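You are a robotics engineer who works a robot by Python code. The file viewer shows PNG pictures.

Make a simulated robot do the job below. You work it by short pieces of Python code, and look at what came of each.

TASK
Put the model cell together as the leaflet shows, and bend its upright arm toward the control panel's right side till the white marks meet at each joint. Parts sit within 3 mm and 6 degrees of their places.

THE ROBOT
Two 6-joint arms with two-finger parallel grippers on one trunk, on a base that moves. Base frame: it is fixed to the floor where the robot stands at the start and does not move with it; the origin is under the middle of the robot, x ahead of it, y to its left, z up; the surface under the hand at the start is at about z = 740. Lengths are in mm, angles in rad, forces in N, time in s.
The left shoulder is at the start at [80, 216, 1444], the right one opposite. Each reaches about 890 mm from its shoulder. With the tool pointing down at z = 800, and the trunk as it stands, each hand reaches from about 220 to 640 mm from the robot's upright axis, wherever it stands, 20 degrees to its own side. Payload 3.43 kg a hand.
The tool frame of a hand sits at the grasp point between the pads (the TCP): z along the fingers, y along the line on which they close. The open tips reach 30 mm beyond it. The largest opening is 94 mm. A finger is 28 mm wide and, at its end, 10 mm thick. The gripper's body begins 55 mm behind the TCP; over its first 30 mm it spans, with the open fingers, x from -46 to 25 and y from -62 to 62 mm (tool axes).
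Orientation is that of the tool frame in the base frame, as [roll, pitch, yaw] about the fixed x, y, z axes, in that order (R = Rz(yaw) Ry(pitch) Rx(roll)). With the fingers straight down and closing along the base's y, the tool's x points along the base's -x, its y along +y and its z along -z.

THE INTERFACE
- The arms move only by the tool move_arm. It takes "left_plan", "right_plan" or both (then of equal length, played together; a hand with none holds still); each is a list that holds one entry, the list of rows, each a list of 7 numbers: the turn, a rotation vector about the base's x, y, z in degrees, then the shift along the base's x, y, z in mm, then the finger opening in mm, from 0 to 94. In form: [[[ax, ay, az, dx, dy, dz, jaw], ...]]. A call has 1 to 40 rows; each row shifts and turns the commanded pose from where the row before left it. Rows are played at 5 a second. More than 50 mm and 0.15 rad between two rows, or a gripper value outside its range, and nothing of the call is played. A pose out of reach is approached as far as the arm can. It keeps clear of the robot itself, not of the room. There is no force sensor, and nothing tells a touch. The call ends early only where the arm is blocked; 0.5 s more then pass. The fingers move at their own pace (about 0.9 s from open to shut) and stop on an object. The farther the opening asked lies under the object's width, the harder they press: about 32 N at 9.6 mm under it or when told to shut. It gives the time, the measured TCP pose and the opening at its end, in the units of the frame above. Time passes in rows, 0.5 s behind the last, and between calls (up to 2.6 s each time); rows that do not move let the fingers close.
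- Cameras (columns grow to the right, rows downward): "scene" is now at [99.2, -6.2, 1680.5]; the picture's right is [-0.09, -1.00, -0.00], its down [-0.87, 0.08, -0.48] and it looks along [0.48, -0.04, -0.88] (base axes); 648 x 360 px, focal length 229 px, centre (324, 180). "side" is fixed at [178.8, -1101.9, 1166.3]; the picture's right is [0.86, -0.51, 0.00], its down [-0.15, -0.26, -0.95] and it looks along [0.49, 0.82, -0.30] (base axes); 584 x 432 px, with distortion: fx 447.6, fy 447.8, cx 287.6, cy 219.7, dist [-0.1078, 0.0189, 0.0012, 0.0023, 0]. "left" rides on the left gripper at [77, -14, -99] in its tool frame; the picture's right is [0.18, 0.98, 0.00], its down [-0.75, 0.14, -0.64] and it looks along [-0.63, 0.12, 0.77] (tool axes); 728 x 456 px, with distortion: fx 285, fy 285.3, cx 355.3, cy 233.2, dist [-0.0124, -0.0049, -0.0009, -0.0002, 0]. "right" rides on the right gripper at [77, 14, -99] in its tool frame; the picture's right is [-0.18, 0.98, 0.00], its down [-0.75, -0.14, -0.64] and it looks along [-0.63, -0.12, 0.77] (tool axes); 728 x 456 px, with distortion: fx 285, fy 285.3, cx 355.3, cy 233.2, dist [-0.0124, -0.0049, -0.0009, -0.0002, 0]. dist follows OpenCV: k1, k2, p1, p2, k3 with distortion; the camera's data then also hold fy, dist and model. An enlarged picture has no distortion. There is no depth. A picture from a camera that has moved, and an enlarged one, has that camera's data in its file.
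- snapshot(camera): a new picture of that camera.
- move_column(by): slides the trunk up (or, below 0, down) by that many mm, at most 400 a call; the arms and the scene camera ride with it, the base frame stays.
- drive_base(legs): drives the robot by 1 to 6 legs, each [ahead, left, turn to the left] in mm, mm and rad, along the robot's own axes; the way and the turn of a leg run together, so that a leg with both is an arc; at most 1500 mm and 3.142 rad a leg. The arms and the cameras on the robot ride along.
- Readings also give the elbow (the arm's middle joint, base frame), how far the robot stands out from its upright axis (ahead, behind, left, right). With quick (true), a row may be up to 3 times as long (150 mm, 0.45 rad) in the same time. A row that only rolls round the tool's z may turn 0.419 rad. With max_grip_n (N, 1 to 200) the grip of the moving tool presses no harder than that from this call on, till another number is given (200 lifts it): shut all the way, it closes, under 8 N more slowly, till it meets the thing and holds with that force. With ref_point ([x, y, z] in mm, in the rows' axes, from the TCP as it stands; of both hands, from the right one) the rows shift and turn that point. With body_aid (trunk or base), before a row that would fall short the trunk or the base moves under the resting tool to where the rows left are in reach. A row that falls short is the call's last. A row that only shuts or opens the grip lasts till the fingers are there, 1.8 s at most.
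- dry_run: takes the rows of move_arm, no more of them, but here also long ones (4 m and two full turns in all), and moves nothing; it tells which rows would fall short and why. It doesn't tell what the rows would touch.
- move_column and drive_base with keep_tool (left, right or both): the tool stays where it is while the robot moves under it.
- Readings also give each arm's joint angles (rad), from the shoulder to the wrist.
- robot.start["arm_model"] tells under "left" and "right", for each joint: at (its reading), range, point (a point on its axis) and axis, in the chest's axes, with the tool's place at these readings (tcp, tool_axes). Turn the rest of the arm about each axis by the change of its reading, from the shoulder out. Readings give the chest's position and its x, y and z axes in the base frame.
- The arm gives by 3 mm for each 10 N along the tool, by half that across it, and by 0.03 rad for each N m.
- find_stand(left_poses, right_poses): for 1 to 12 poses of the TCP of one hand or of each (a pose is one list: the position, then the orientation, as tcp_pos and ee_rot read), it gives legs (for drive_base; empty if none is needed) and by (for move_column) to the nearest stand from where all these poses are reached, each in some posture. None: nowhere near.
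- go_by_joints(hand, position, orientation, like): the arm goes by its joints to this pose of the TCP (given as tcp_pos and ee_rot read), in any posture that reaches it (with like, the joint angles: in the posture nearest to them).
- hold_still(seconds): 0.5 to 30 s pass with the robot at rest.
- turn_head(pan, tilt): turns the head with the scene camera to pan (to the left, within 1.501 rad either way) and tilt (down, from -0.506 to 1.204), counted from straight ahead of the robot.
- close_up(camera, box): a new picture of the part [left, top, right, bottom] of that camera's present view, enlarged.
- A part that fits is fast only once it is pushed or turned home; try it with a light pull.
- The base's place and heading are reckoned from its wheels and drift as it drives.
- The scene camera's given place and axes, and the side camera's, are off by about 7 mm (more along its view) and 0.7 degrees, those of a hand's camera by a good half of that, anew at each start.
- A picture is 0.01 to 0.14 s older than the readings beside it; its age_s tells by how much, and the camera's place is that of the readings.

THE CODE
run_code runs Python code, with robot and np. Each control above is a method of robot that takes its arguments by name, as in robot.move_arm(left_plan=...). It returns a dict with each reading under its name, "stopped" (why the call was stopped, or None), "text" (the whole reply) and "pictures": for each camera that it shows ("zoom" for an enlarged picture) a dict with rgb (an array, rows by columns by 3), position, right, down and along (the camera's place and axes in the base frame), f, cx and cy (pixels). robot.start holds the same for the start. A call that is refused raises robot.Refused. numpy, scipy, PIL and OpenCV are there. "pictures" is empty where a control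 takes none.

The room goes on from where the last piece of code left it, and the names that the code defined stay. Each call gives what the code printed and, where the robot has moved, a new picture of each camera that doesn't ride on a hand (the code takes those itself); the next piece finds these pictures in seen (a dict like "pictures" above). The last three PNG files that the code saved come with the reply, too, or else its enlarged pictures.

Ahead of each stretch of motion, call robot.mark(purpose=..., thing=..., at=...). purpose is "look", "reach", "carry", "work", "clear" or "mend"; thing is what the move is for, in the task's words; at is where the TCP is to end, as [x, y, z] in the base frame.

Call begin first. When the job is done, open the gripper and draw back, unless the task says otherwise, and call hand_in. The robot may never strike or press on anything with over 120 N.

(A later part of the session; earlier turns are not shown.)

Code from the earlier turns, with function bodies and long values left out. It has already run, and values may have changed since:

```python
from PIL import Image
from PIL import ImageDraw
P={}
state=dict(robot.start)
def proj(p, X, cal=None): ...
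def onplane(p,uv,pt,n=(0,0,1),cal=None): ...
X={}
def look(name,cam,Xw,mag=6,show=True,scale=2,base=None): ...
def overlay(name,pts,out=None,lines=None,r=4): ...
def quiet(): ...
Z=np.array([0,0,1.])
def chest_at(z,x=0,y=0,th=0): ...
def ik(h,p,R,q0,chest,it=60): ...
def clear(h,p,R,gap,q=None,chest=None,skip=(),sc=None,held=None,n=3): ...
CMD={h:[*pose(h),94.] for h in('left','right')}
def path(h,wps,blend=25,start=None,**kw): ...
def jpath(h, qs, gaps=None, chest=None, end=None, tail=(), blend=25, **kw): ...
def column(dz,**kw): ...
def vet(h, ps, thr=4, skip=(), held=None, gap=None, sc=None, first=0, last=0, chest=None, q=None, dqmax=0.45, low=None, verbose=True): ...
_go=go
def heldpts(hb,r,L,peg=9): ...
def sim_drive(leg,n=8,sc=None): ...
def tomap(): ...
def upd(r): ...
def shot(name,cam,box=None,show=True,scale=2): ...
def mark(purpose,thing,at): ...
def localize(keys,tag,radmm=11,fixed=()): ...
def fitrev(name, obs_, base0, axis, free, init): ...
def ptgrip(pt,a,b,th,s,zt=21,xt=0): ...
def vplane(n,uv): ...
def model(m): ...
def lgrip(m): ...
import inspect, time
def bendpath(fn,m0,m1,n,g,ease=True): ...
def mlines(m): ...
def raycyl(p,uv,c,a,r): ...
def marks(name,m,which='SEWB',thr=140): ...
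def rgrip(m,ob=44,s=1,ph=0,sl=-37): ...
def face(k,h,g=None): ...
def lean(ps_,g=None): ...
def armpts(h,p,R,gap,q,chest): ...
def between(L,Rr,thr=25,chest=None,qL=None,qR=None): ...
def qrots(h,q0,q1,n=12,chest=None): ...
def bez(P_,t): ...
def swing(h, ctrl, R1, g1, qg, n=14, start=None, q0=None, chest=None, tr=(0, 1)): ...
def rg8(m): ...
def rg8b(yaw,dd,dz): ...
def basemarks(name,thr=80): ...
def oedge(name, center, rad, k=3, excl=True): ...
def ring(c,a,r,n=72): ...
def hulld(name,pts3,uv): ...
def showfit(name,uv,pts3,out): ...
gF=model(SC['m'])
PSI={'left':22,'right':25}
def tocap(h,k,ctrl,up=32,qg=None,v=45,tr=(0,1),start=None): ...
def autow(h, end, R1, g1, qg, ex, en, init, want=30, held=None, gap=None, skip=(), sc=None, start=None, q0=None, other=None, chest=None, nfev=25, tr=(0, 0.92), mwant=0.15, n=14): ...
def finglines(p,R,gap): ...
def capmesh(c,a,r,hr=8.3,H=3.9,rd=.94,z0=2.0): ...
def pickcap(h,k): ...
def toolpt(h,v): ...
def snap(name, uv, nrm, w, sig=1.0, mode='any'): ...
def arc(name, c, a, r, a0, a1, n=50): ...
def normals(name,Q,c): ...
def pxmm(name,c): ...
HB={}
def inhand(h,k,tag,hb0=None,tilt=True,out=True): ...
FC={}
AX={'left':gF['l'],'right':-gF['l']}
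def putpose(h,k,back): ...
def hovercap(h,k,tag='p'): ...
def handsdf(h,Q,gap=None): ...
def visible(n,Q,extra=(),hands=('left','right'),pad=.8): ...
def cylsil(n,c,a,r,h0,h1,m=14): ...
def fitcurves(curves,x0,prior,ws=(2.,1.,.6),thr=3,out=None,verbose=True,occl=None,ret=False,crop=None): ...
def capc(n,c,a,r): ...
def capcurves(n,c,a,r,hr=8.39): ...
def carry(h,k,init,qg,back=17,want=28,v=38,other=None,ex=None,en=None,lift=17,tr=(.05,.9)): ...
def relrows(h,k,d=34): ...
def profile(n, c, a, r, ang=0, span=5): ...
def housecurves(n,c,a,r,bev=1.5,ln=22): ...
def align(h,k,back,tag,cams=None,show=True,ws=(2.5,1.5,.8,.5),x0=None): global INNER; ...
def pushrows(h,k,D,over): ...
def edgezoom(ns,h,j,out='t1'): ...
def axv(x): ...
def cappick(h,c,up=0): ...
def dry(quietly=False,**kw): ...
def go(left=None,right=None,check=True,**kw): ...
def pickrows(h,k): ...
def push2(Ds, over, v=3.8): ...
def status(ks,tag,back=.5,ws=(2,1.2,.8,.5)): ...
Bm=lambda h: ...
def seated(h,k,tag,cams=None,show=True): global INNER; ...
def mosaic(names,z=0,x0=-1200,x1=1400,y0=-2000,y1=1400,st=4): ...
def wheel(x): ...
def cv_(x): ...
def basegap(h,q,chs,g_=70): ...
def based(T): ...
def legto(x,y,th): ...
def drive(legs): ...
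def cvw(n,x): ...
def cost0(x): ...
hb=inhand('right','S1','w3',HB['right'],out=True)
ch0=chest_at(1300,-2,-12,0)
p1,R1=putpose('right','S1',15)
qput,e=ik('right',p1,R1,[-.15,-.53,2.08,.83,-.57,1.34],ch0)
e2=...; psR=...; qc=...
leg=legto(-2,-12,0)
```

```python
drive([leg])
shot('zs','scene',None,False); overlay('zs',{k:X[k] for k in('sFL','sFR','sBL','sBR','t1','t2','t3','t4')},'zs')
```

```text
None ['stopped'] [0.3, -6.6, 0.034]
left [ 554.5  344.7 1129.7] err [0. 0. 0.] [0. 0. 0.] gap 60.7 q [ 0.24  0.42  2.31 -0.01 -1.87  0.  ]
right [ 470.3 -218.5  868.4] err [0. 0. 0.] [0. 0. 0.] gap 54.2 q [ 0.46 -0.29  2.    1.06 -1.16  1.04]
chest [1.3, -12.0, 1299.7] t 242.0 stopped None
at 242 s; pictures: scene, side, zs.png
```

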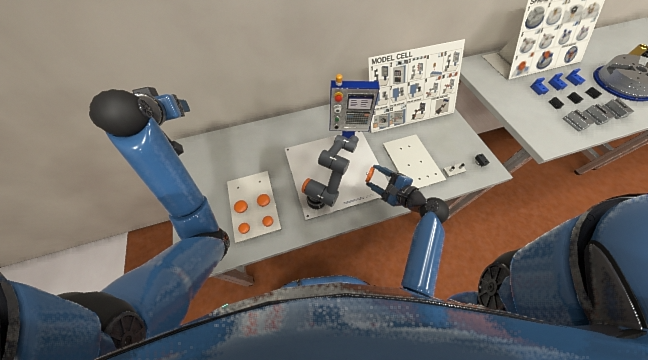

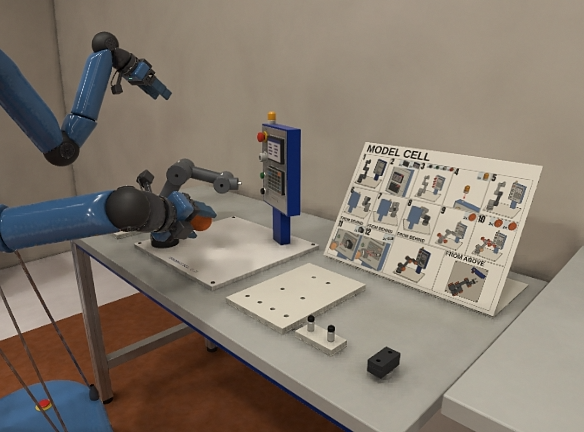

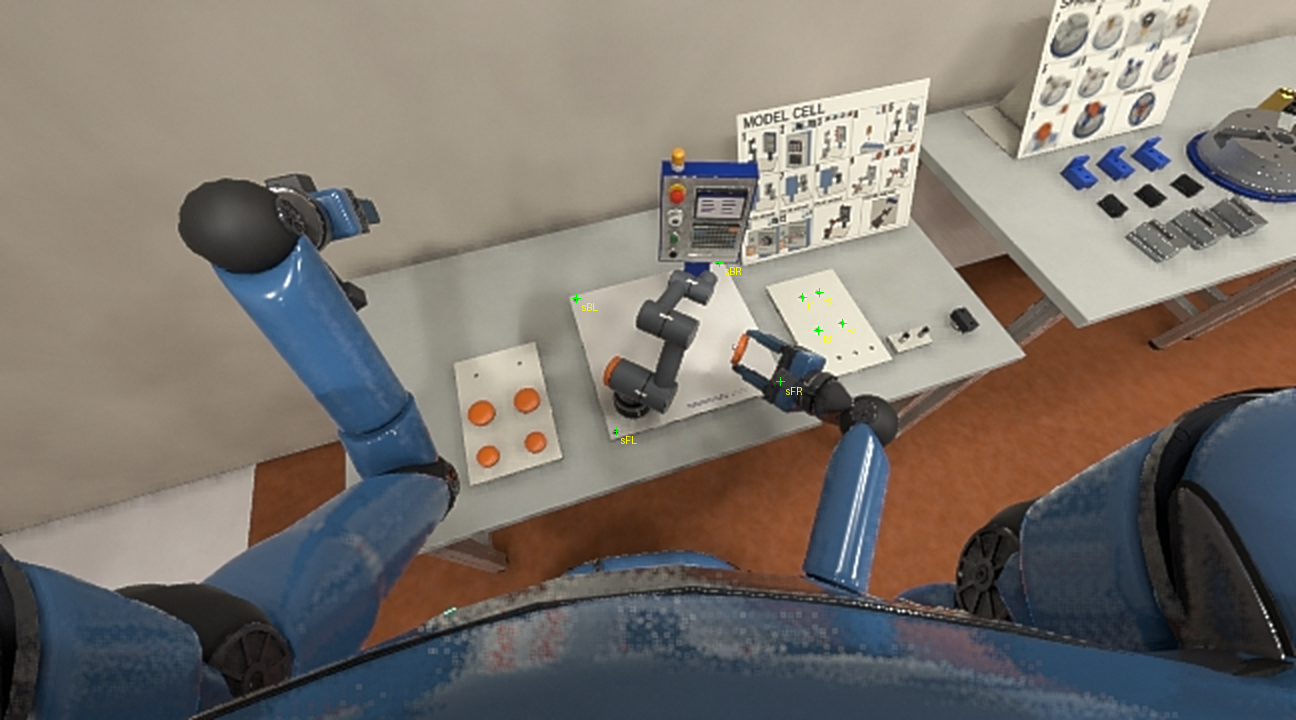

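```python
localize(['sFL','sBL','t1','t2','t3','t4'],'lz',radmm=9)
hb=inhand('right','S1','w4',HB['right'],out=False)
seated('left','S2','k',['scene'])
p1,R1=putpose('right','S1',15); p0,R0,g_=CMD['right']; held=heldpts(HB['right'],28,14)
w=swing('right',[np.array([430,-170,865.]),p1+28*AX['right']+8*Z,p1],R1,g_,qput)
psR=path('right',w,blend=10,v=26); vet('right',psR,thr=5,held=held,gap=56); print(dry(right=psR+[(p1-25*AX['right'],R1,g_)]))
```

```text
lz_sFL off mm [-0.97  1.81] dia [8.93 9.41]
lz_sBL off mm [-2.56  2.14] dia [7.9  9.25]
lz_t1 off mm [-1.35  0.27] dia [6.84 9.28]
lz_t2 off mm [-1.38  0.16] dia [6.76 9.39]
lz_t3 off mm [-1.21  0.04] dia [7.09 9.4 ]
lz_t4 off mm [-1.34 -0.02] dia [6.93 9.57]
odo corr [1.84 0.98] -0.23526435991873845 res [ 0.37  0.07  0.63 -0.23 -0.34  0.05 -0.39  0.04 -0.15  0.23 -0.12  0.11]
left [ 557.8  343.4 1129.7] err [0.8  0.22 0.25] [ 0.    0.01 -0.06] gap 60.7 q [ 0.24  0.42  2.31 -0.01 -1.87  0.  ]
right [ 471.2 -219.5  868.4] err [-0.17  0.37  0.02] [0.01 0.01 0.06] gap 54.2 q [ 0.46 -0.29  2.    1.06 -1.16  1.04]
chest [3.1, -11.0, 1299.7] t 242.0 stopped None
fit [-0.01  0.08 -0.55 -0.51  0.05] n [50, 35] med res 0.027
rw4_S1 in tool [14.45  0.17 33.24] [-0.54 -0.   -0.84]
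S2 seat d,z,gap [ 3.77 -8.68  3.01] tilt d,z [0.05 0.8 ]
right 7 rows; ik err 0.0 margin 0.44 min|j6| 0.63 max dq 0.13 q end [-0.01 -0.6   2.11  0.96 -0.63  1.18] [(6.0, 6, ('held', 'msh')), (7.0, 6, ('held', 'mup')), (18.4, 6, ('fing', 'msh')), (19.6, 6, ('fing', 'mup'))]
every row is in reach
True
at 242 s; pictures: scene, side, f_kS2_scene.png
```

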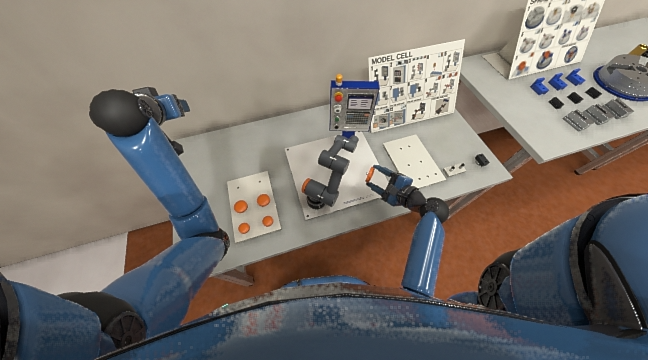

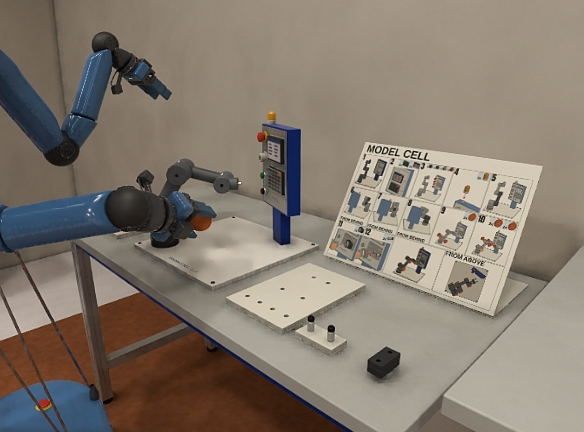

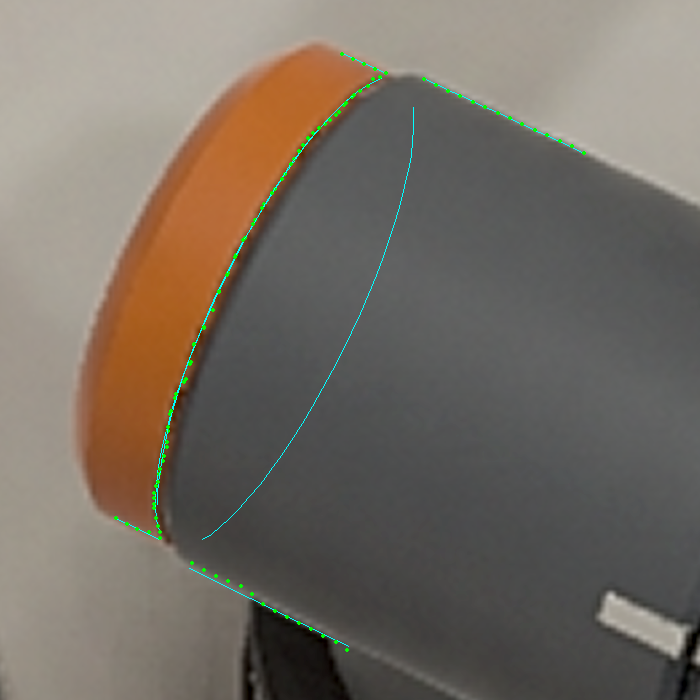

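```python
between(None,psR); mark('mend','large orange cap',putpose('right','S1',0)[0]); go(right=psR)
HB['right']=inhand('right','S1','w5',HB['right'],out=False)
src=inspect.getsource(align).replace("lambda x:np.r_[x[3:]/sg*.1,x[:3]*.02]","lambda x:np.r_[np.repeat(x[3:]/sg*.035,8),x[:3]*.02]").replace("out=ns[:2] if show","out=ns[-2:] if show==2 else ns[:2] if show"); ALSRC=src; exec(src)
Dr=align('right','S1',15,'m',show=2); _=align('right','S1',15,'m',['right','scene'],True); _=align('right','S1',15,'m',['right','side'],False); _=align('right','S1',15,'m',['scene','side'],False)
```

```text
between arms 282 at row 6
left [ 558.3  343.2 1126.6] err [ 1.3   0.02 -2.85] [ 0.    0.01 -0.06] gap 60.7 q [ 0.24  0.42  2.31 -0.01 -1.87  0.  ]
right [ 386.2 -114.4  843.6] err [-0.49 -0.74 -0.7 ] [0.29 0.13 0.1 ] gap 54.2 q [-0.01 -0.6   2.11  0.96 -0.63  1.18]
chest [3.6, -10.3, 1298.9] t 243.8 stopped None
fit [ 0.   -0.09  0.28  0.15 -0.13] n [50, 35] med res 0.034
rw5_S1 in tool [14.47  0.   34.08] [-0.55 -0.   -0.83]
fit [-0.88 -0.68  0.15  0.3   1.04  1.08  1.81 -0.43 -3.   -0.36  0.07  0.01] n [50, 39, 14, 0, 19, 27, 36, 5, 1, 14, 1, 30, 7, 19] med res 0.047
S1 cap offset d,z,axial [-0.88 -0.68  0.15] tilt 0.35
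fit [-0.85 -0.71  0.12  0.3   1.05  1.07  1.65 -0.41 -2.61] n [50, 39, 14, 0, 19, 26, 36, 5, 1, 14, 1, 30] med res 0.05
S1 cap offset d,z,axial [-0.85 -0.71  0.12] tilt 0.35
fit [-0.92 -0.53  0.33  0.48  1.19  0.9  -0.28  0.03 -0.08] n [50, 39, 14, 0, 21, 27, 7, 19] med res 0.04
S1 cap offset d,z,axial [-0.92 -0.53  0.33] tilt 0.35
fit [-1.24 -0.72  0.15  1.57 -0.42 -2.26 -0.05  0.02  0.01] n [36, 5, 1, 14, 1, 30, 7, 19] med res 0.039
S1 cap offset d,z,axial [-1.24 -0.72  0.15] tilt 0.35
at 244 s; pictures: scene, side, f_mS1_scene.png, f_mS1_right.png
```

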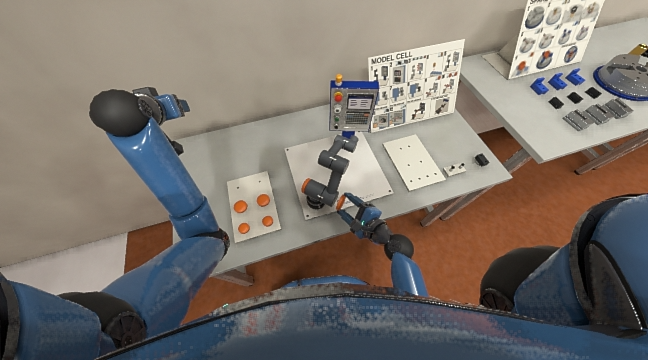

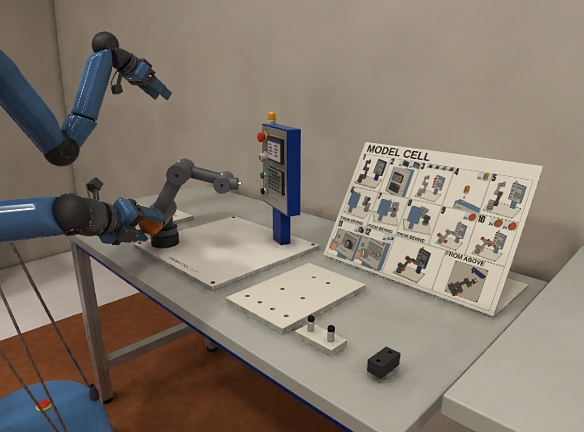

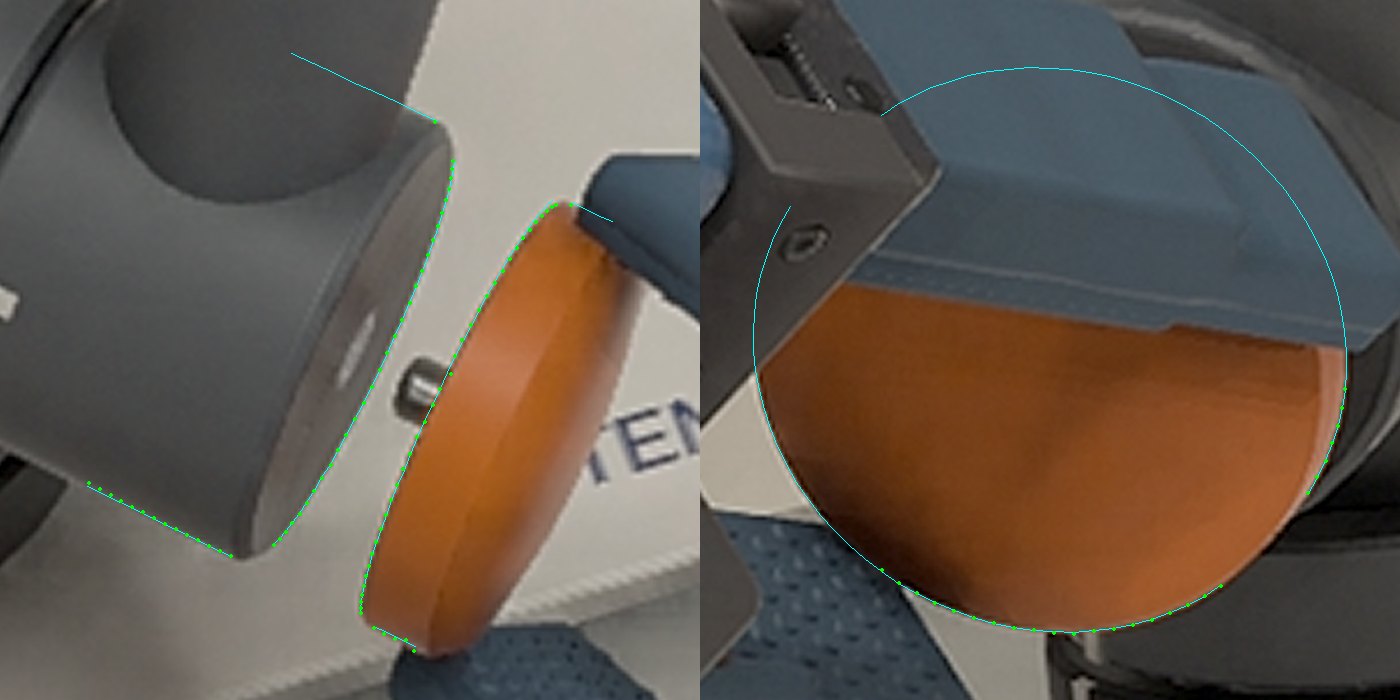

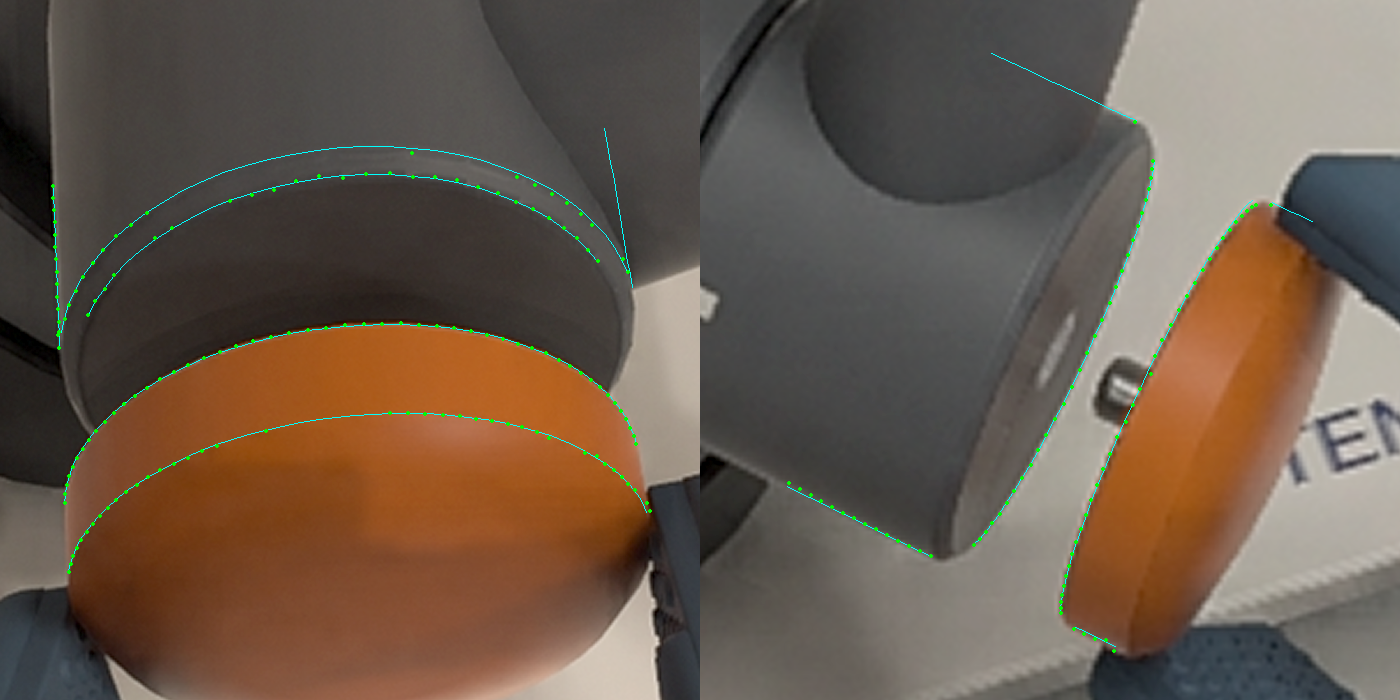

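```python
import inspect
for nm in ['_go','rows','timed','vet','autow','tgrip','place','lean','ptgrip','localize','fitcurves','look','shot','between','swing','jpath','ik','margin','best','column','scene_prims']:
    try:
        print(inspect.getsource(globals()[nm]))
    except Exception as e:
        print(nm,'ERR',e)
print(Dr@np.array([gF['d'],Z,AX['right']]).T)
D2=align('right','S1',15,'hv2',['right','scene'],True)
print(D2, D2@np.array([gF['d'],Z,AX['right']]).T)
```

```text
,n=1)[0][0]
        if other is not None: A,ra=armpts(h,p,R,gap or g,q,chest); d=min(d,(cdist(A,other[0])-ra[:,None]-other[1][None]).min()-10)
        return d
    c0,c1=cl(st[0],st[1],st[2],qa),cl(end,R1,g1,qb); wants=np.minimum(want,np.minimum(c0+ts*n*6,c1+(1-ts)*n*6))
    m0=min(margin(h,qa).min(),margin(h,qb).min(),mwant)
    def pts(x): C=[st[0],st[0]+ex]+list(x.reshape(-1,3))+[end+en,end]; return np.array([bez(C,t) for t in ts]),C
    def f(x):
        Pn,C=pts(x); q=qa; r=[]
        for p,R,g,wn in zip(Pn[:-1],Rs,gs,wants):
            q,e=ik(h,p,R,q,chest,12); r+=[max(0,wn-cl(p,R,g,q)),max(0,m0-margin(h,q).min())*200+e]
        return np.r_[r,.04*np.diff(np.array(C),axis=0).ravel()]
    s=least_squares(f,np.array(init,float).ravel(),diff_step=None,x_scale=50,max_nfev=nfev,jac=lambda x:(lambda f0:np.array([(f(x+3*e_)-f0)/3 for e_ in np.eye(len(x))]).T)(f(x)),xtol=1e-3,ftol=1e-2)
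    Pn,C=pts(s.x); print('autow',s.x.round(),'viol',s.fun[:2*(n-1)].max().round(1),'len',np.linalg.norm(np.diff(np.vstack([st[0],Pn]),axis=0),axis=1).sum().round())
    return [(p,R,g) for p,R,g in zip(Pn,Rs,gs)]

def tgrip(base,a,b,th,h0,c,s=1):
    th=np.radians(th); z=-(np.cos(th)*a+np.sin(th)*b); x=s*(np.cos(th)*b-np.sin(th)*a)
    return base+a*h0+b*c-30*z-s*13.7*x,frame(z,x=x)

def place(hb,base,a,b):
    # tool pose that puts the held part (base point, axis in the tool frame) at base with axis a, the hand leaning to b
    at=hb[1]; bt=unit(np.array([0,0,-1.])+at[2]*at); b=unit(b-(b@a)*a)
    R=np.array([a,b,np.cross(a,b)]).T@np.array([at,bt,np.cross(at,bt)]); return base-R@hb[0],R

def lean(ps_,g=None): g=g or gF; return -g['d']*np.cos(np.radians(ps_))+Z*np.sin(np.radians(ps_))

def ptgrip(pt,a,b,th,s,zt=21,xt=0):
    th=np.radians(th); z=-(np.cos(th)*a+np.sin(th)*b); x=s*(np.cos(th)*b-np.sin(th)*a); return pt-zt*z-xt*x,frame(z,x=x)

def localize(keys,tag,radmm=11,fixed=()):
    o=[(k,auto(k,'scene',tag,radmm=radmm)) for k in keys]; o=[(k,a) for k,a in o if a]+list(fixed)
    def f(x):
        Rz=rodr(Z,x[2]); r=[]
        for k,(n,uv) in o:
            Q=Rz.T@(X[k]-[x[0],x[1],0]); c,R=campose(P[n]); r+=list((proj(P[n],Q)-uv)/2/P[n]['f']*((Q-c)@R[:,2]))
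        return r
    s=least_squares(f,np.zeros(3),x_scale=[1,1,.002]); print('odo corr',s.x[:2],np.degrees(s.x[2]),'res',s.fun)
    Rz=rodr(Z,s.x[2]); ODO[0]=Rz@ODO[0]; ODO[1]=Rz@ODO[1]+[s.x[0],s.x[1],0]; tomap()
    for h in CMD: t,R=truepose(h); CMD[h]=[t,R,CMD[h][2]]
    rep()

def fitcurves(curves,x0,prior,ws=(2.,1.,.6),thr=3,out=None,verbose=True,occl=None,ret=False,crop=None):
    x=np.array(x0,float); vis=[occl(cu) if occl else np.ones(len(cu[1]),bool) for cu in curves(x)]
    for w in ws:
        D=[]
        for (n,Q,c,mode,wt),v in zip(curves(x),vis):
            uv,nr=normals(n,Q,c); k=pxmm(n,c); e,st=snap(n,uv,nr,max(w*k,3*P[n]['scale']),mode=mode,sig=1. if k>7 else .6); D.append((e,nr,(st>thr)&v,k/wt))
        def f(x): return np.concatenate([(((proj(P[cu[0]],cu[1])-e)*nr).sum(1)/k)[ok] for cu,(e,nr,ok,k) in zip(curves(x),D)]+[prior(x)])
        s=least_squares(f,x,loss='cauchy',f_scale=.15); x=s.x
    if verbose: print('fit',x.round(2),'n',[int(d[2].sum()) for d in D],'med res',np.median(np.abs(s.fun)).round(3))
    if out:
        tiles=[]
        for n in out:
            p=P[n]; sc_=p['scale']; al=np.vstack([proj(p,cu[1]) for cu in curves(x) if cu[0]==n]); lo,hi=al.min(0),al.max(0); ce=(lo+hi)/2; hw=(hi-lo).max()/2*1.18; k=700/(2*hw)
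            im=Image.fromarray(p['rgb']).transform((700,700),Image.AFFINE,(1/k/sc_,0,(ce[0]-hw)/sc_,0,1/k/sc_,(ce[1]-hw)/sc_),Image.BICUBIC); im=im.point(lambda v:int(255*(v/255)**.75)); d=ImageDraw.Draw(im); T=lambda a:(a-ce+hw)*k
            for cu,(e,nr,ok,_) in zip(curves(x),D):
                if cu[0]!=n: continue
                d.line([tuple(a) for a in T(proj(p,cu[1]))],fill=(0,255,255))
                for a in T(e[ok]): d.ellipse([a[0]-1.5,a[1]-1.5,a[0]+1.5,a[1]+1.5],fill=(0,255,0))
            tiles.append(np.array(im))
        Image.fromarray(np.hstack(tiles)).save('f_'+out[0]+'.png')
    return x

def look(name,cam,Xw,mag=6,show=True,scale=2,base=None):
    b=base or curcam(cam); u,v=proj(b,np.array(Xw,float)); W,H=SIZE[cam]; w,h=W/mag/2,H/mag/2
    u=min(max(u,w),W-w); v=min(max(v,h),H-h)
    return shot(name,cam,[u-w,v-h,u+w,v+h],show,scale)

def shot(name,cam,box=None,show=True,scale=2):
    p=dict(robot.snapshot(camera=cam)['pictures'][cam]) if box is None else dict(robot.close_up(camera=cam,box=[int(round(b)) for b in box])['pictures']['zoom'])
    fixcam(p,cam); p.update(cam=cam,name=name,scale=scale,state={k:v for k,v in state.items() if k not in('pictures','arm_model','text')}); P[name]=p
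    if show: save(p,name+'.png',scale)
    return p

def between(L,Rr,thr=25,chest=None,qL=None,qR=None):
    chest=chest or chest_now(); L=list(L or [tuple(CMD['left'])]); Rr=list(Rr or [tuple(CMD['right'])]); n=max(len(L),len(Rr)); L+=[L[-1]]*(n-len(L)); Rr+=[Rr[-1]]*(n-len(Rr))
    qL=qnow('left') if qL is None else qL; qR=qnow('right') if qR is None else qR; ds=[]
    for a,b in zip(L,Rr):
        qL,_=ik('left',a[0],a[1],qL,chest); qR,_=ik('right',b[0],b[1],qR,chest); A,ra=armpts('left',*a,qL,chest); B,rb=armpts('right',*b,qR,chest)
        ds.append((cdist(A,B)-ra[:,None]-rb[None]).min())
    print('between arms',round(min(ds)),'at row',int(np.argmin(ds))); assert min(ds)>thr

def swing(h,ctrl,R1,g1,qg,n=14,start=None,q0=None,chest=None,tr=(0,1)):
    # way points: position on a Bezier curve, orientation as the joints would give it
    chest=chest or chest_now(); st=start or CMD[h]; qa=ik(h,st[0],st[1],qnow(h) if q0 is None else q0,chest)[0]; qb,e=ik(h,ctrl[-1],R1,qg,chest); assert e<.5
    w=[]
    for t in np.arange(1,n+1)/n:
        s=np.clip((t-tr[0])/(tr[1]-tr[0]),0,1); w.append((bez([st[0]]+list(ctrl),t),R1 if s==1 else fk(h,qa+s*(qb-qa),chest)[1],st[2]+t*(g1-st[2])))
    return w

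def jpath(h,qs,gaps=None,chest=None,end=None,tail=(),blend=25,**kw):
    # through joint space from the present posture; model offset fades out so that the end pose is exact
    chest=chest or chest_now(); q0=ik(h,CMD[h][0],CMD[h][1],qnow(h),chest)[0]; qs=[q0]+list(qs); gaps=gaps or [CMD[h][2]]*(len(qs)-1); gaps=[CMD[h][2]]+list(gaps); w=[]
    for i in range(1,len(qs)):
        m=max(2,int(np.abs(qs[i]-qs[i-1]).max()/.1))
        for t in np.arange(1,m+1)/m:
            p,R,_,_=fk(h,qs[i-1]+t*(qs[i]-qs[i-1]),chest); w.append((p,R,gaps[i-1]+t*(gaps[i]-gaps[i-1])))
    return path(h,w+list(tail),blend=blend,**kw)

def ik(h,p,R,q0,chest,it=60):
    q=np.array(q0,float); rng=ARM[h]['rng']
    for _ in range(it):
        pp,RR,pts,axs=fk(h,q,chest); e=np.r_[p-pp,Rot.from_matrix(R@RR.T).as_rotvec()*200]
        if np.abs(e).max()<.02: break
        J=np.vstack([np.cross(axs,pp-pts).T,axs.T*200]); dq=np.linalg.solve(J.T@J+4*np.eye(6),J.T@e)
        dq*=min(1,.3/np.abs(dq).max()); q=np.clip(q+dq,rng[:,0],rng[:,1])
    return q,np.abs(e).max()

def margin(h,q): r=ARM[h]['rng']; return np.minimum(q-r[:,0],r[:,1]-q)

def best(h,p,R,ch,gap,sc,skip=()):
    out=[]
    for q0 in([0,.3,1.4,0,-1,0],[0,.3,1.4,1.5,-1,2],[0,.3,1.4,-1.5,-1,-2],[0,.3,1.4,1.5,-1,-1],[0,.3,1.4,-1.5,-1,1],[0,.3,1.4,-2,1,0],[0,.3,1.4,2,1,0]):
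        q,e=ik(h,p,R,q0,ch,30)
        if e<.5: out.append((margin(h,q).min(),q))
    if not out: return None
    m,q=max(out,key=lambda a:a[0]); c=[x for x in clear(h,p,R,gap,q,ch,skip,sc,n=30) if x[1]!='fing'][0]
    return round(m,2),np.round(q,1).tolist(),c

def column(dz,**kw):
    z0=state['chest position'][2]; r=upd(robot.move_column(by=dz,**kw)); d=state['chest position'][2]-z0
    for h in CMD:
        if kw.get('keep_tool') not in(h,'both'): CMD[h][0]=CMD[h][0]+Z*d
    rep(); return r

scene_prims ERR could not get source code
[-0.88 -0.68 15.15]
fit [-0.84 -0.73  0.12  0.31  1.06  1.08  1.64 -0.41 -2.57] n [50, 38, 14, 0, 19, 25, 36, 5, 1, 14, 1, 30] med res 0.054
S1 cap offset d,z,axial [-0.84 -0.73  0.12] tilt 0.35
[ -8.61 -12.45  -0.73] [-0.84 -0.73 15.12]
at 244 s; pictures: f_hv2S1_right.png
```

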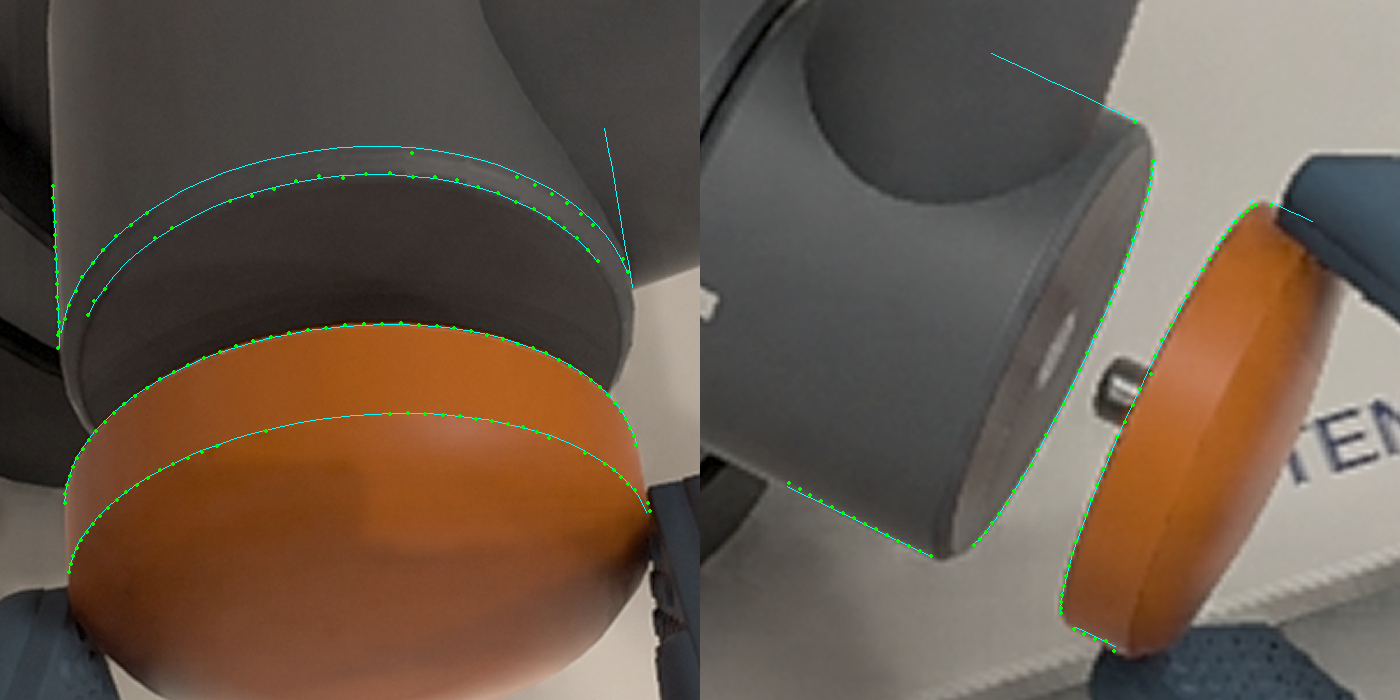

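```python
Dr=(Dr+D2)/2
seatR=CMD['right'][0]-Dr+.5*AX['right']
ps=pushrows('right','S1',Dr,6.5); print(len(ps),[round(float((p[0]-seatR)@AX['right']),1) for p in ps])
mark('mend','large orange cap',seatR)
go(right=ps)
st_=status({'right':'S1'},'pp')
seated('right','S1','pp',['right','scene','side'])
```

```text
right 7 rows; ik err 0.0 margin 0.45 min|j6| 0.57 max dq 0.03 q end [-0.1  -0.57  2.1   0.86 -0.57  1.3 ] [(48.5, 5, ('fing', 'mbase')), (49.8, 5, ('fing', 'plate')), (57.9, 0, ('fing', 'table')), (58.3, 5, ('fing', 'mel'))]
7 [12.1, 8.7, 5.3, 2.0, -1.4, -4.8, -7.0]
left [ 556.8  340.  1128.6] err [-0.2  -3.18 -0.85] [ 0.05 -0.03 -0.13] gap 60.7 q [ 0.24  0.43  2.31 -0.01 -1.87  0.  ]
right [ 395.3 -101.7  844.7] err [-3.42 -6.04 -0.3 ] [ 0.06  0.3  -0.25] gap 54.2 q [-0.11 -0.57  2.1   0.84 -0.57  1.32]
chest [1.5, -12.7, 1298.9] t 245.6 stopped None
right err along axis 6.94
fit [-0.63  1.85  1.35  0.7   2.79 -1.41  1.43  0.34 -0.65] n [48, 35, 14, 0, 17, 36, 5, 0, 14, 1, 0] med res 0.035
S1 cap offset d,z,axial [-0.63  1.85  1.35] tilt 0.1
fit [ 0.04  0.08 -0.62  0.22 -0.05] n [50, 35] med res 0.023
rpp_S1 in tool [14.51  0.09 33.46] [-0.55  0.   -0.83]
S1 seat d,z,gap [-0.39  1.21 -1.27] tilt d,z [-0.13  0.14]
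at 247 s; pictures: scene, side, f_ppS1_right.png
```

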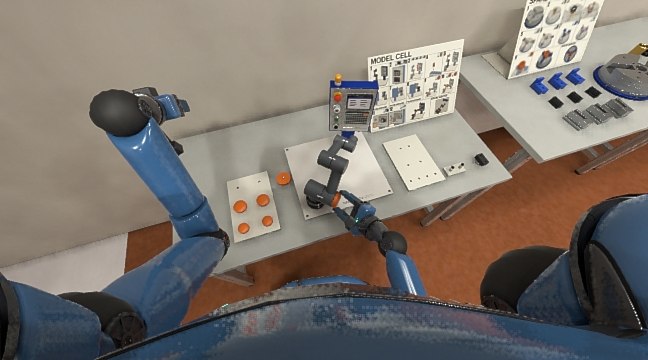

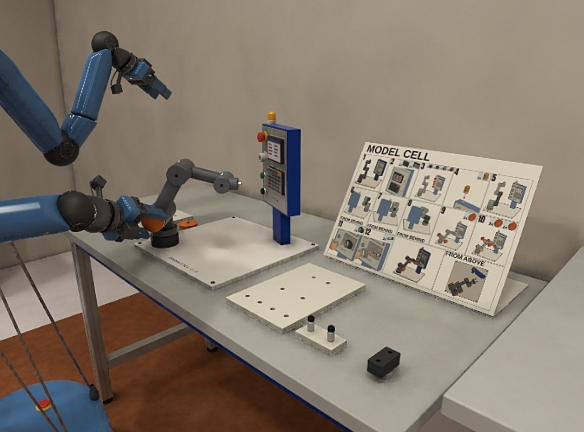

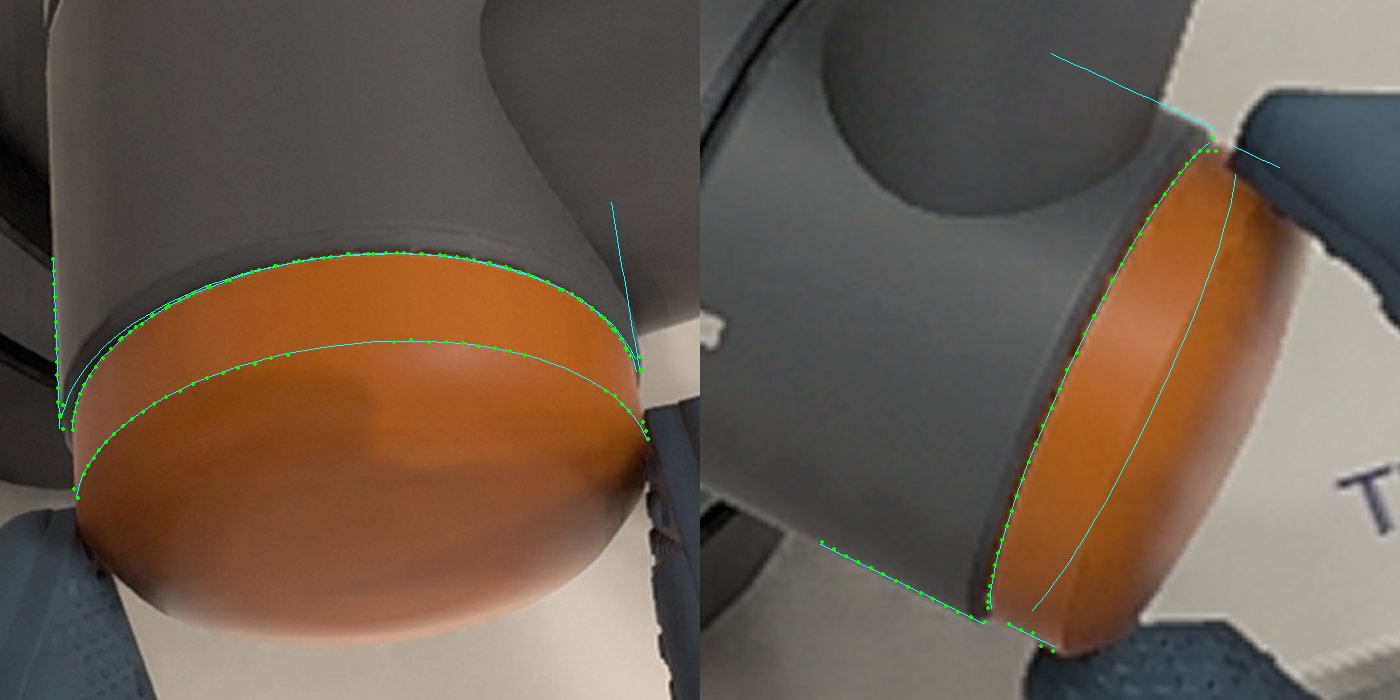

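```python
sc0=shot('sc_now','scene',None,False)
Q=onplane(sc0,np.array([283.,178.])*2,748); print(Q)
look('a1','scene',Q,5); look('a2','side',Q,6); look('a3','scene',FC['S','left'],6)
print([ (k,p['state'].get('time',None)) for k,p in list(P.items())[-25:]]); print(state.keys())
```

```text
[564.86 117.63 748.  ]
[('zc3', None), ('zw', None), ('rw_S1', None), ('rw2_S1', None), ('rw3_S1', None), ('lz_sFL', None), ('lz_sBL', None), ('lz_t1', None), ('lz_t2', None), ('lz_t3', None), ('lz_t4', None), ('rw4_S1', None), ('kS2_scene', None), ('rw5_S1', None), ('mS1_right', None), ('mS1_scene', None), ('mS1_side', None), ('hv2S1_right', None), ('hv2S1_scene', None), ('ppS1_right', None), ('ppS1_scene', None), ('rpp_S1', None), ('ppS1_side', None), ('sc_now', None), ('a3', None)]
dict_keys(['stopped', 'text', 'time_s', 'left_tcp_pos', 'left_ee_rot', 'left_finger_gap', 'left_joint angles', 'left_elbow', 'right_tcp_pos', 'right_ee_rot', 'right_finger_gap', 'right_joint angles', 'right_elbow', 'trunk travel left (down, up)', 'robot x, y, heading', 'stands out', 'chest position', 'chest axes', 'head pan, tilt', 'pictures', 'arm_model', "left joints allow a turn about the tool's z of", "right joints allow a turn about the tool's z of", 'cut short'])
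at 247 s; pictures: a1.png, a2.png, a3.png
```

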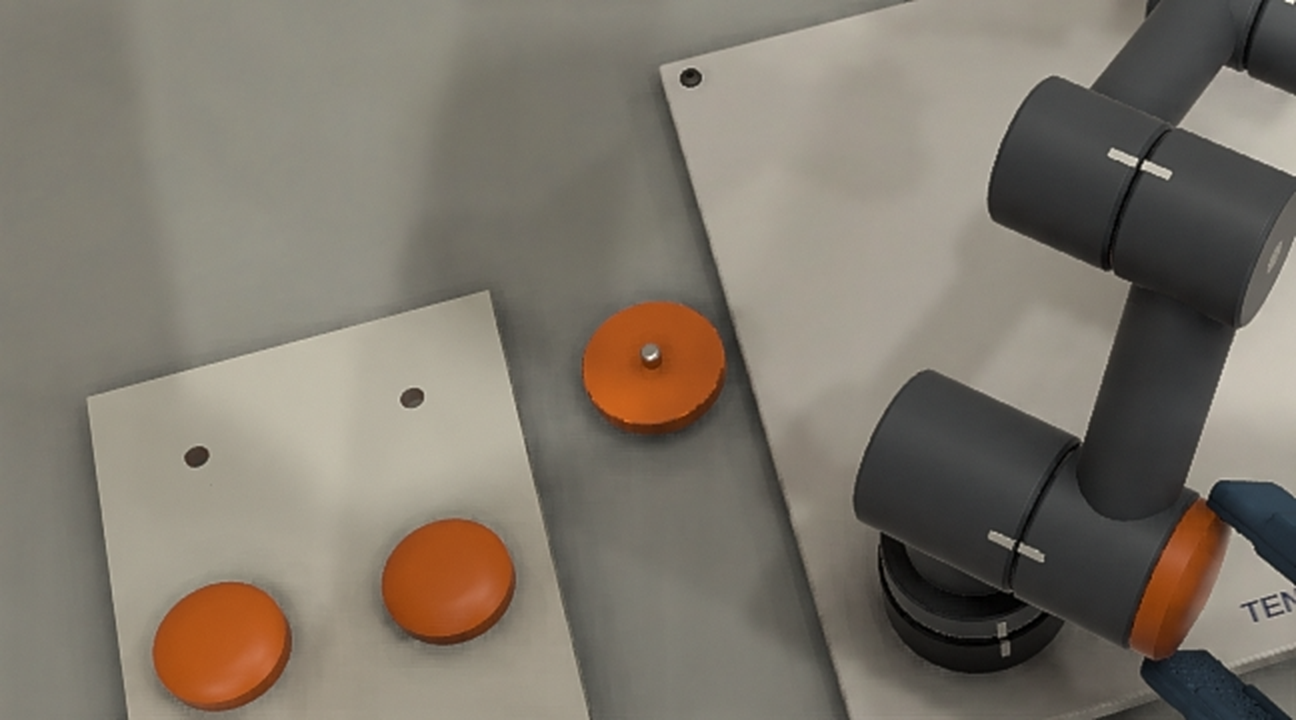

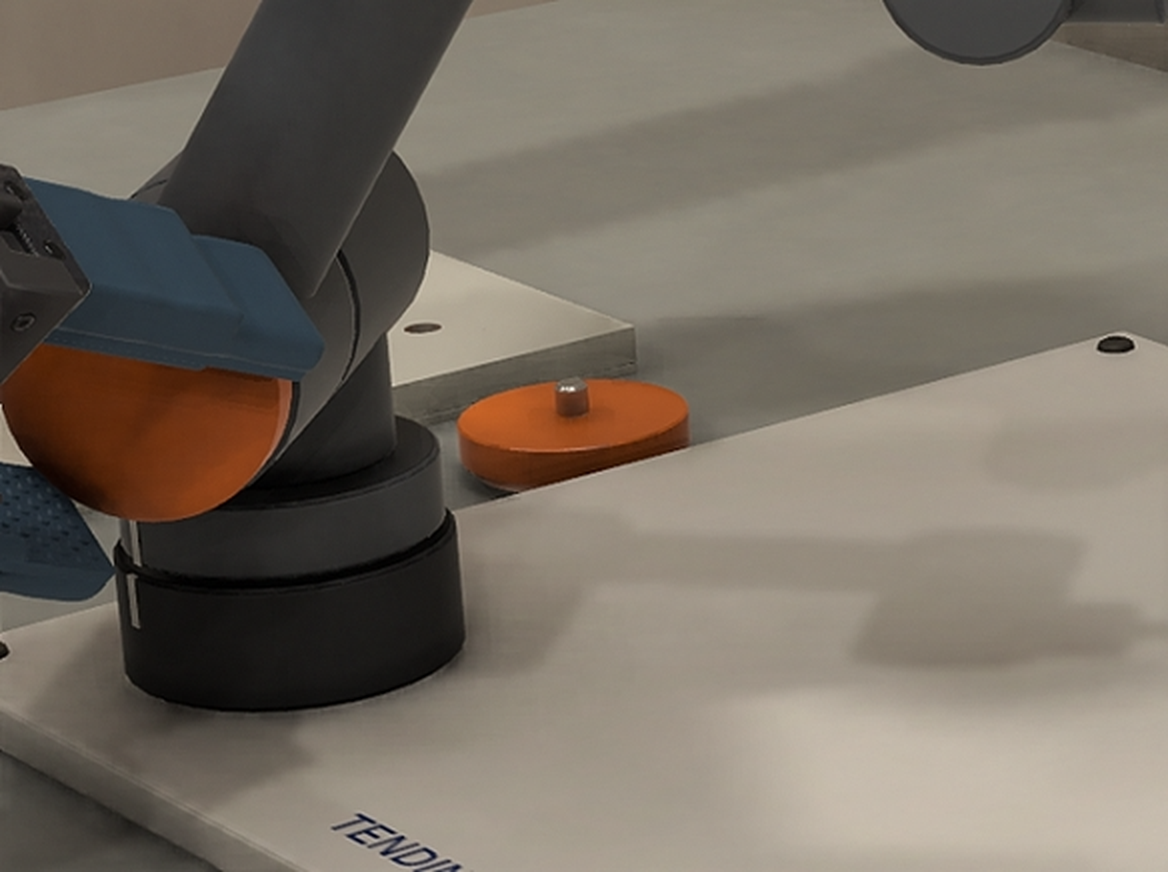

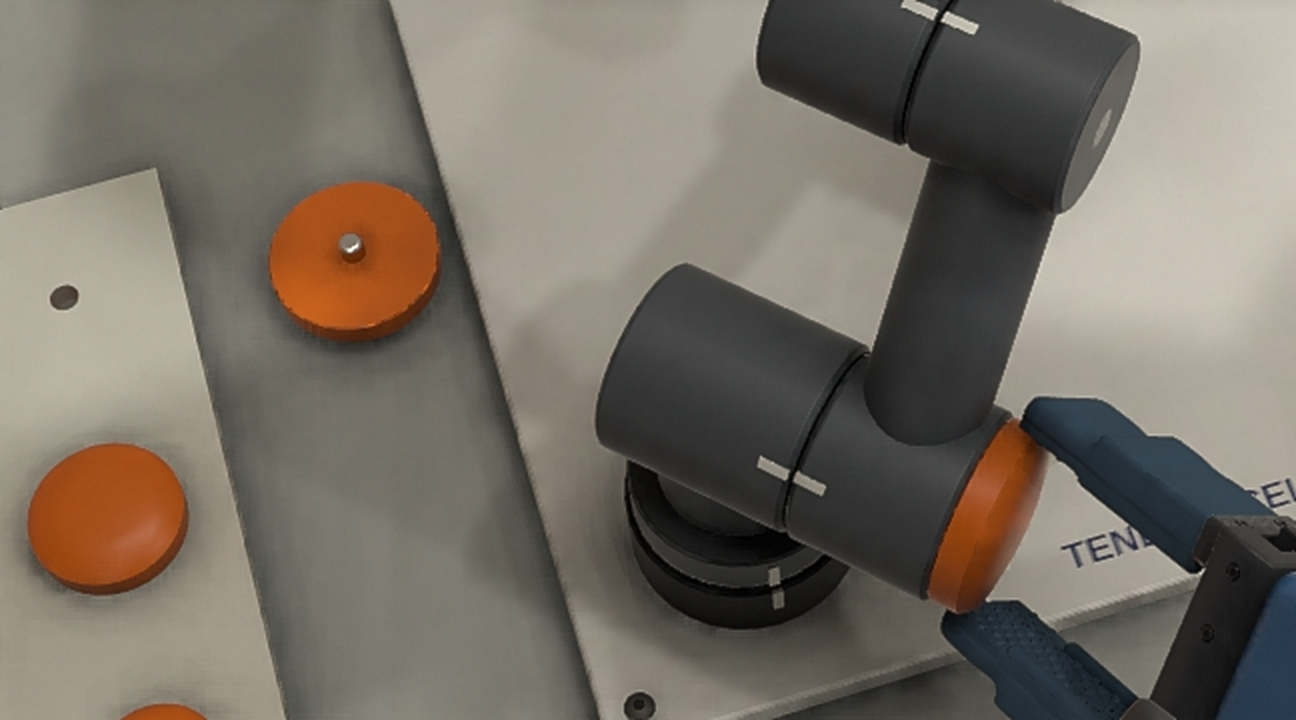

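```python
ks=[k for k,p in P.items() if p['cam']=='scene']
print([(k,round(P[k]['state'].get('time_s',0),1)) for k in ks[-45:]])
def crop(n,Xw,mm=110,px=420):
    p=P[n]; uv=proj(p,np.array(Xw,float))/p['scale']; k=pxmm(n,np.array(Xw,float))/p['scale']; hw=mm*k/2
    im=Image.fromarray(p['rgb']).transform((px,px),Image.AFFINE,(2*hw/px,0,uv[0]-hw,0,2*hw/px,uv[1]-hw),Image.BICUBIC); ImageDraw.Draw(im).text((4,4),f"{n} t={p['state'].get('time_s',0):.1f}",fill=(255,255,0)); return np.array(im)
c=(FC['S','left']+FC['S','right'])/2
Image.fromarray(np.hstack([crop(n,c,190) for n in ['kS2_scene','mS1_scene','hv2S1_scene','ppS1_scene']])).save('hist.png')
```

```text
[('sc_b6', 141.4), ('sc_b7', 144.0), ('sc_b8', 144.0), ('sc_b9', 144.9), ('sc_b10', 144.9), ('sc_b11', 147.6), ('sc_b12', 147.6), ('sc_c0', 147.6), ('sc_h1', 152.5), ('sc_h2', 152.5), ('sc_S1', 159.6), ('aS1_scene', 159.6), ('bS1_scene', 161.5), ('v1', 166.5), ('cS1_scene', 162.6), ('aS2_scene', 166.5), ('fc', 170.5), ('bS2_scene', 168.2), ('cS2_scene', 169.5), ('dS1_scene', 179.9), ('eS2_scene', 182.0), ('eS1_scene', 182.0), ('fS2_scene', 183.1), ('fS1_scene', 183.1), ('gS2_scene', 184.2), ('gS1_scene', 184.2), ('hS2_scene', 185.1), ('hS1_scene', 185.1), ('z2', 192.8), ('zs', 242.0), ('zs2', 197.1), ('zs3', 203.1), ('zc3', 214.5), ('lz_sFL', 242.0), ('lz_sBL', 242.0), ('lz_t1', 242.0), ('lz_t2', 242.0), ('lz_t3', 242.0), ('lz_t4', 242.0), ('kS2_scene', 242.0), ('mS1_scene', 243.8), ('hv2S1_scene', 243.8), ('ppS1_scene', 245.6), ('sc_now', 245.6), ('a3', 245.6)]
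at 247 s; pictures: hist.png
```

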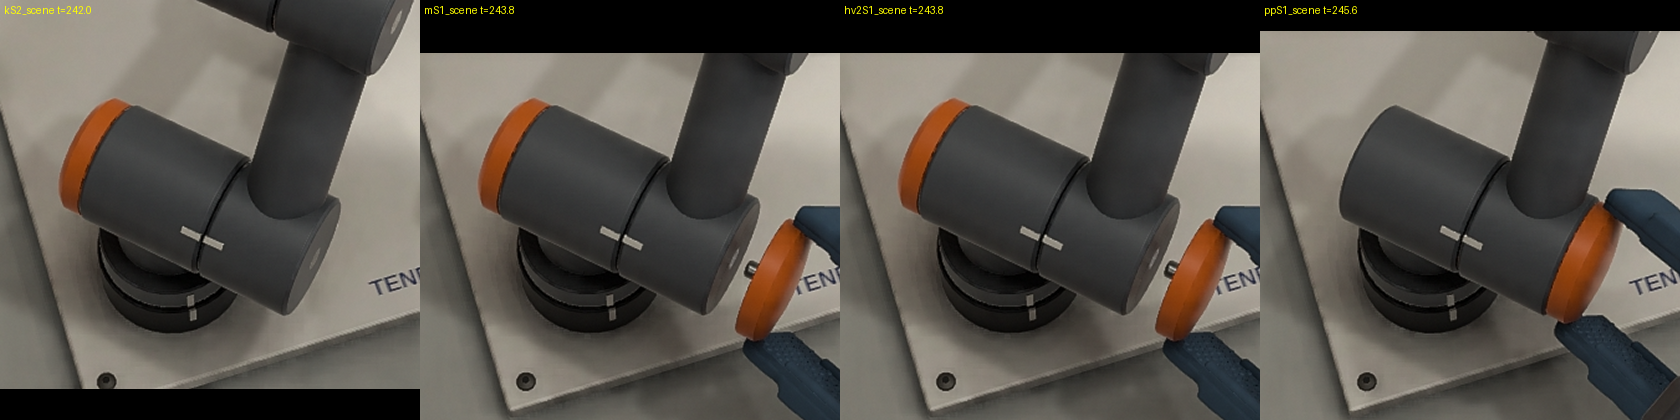

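```python
from collections import defaultdict
T_=defaultdict(list)
for k,p in P.items(): T_[round(p['state'].get('time_s',0),1) if 'state' in p else -1].append(k)
for t in sorted(T_):
    if 0<t<200: print(t,' '.join(T_[t])[:200])
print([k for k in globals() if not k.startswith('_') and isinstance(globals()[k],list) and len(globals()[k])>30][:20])
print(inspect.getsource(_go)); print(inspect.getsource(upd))
a,b=P['mS1_side'],P['ppS1_side']; print(a['cx'],a['cy'],b['cx'],b['cy'],a['f'],b['f'])
```

```text
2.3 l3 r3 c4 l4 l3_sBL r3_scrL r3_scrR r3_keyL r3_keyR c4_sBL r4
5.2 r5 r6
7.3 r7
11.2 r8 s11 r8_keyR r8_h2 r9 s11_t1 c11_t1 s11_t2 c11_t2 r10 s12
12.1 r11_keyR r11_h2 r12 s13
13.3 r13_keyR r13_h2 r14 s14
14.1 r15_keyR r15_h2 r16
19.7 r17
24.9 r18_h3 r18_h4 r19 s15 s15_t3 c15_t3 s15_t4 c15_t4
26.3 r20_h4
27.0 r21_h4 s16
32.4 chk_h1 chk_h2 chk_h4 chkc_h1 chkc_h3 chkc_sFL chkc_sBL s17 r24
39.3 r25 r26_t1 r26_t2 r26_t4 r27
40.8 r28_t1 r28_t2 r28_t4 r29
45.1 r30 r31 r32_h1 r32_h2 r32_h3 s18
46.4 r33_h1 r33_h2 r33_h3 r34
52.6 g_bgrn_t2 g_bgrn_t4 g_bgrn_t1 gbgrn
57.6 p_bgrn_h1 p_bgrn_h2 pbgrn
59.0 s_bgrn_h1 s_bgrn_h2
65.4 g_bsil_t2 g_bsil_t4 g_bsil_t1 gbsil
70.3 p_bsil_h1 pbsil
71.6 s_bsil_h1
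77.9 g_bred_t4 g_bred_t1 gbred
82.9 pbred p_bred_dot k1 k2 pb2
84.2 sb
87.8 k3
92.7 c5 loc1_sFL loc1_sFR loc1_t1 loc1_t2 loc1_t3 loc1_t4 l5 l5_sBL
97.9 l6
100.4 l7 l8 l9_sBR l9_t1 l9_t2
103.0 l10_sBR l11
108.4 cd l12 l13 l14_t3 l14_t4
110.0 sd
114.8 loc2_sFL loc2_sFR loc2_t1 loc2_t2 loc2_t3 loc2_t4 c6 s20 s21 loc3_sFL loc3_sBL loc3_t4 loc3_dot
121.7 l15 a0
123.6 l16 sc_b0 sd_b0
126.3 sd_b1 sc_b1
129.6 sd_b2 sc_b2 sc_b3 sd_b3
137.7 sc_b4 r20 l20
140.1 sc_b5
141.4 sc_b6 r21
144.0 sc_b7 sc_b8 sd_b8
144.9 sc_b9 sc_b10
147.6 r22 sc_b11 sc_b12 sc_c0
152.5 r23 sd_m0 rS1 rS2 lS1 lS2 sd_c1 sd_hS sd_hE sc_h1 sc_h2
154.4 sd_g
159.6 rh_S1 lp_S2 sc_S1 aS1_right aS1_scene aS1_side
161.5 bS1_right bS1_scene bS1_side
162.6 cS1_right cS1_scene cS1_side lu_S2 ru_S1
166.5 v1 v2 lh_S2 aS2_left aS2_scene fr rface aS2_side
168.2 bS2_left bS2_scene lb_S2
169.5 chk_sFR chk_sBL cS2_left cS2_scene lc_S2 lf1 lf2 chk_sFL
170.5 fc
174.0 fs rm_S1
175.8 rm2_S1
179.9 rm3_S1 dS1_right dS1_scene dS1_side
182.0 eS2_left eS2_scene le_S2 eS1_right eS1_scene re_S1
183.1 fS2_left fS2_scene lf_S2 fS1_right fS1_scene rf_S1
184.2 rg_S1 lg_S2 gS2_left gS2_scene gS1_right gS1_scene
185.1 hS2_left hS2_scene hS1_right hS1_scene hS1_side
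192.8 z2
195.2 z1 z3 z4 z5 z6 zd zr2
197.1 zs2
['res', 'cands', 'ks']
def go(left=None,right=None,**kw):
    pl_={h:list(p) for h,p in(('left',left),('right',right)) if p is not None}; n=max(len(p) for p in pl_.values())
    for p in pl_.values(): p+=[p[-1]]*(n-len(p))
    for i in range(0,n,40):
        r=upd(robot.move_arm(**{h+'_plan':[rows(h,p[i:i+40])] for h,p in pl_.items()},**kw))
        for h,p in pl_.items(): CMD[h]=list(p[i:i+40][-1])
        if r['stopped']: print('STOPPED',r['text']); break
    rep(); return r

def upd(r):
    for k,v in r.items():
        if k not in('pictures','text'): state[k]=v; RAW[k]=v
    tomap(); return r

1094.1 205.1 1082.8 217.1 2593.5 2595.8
at 247 s; pictures: none, as the robot has not moved
```

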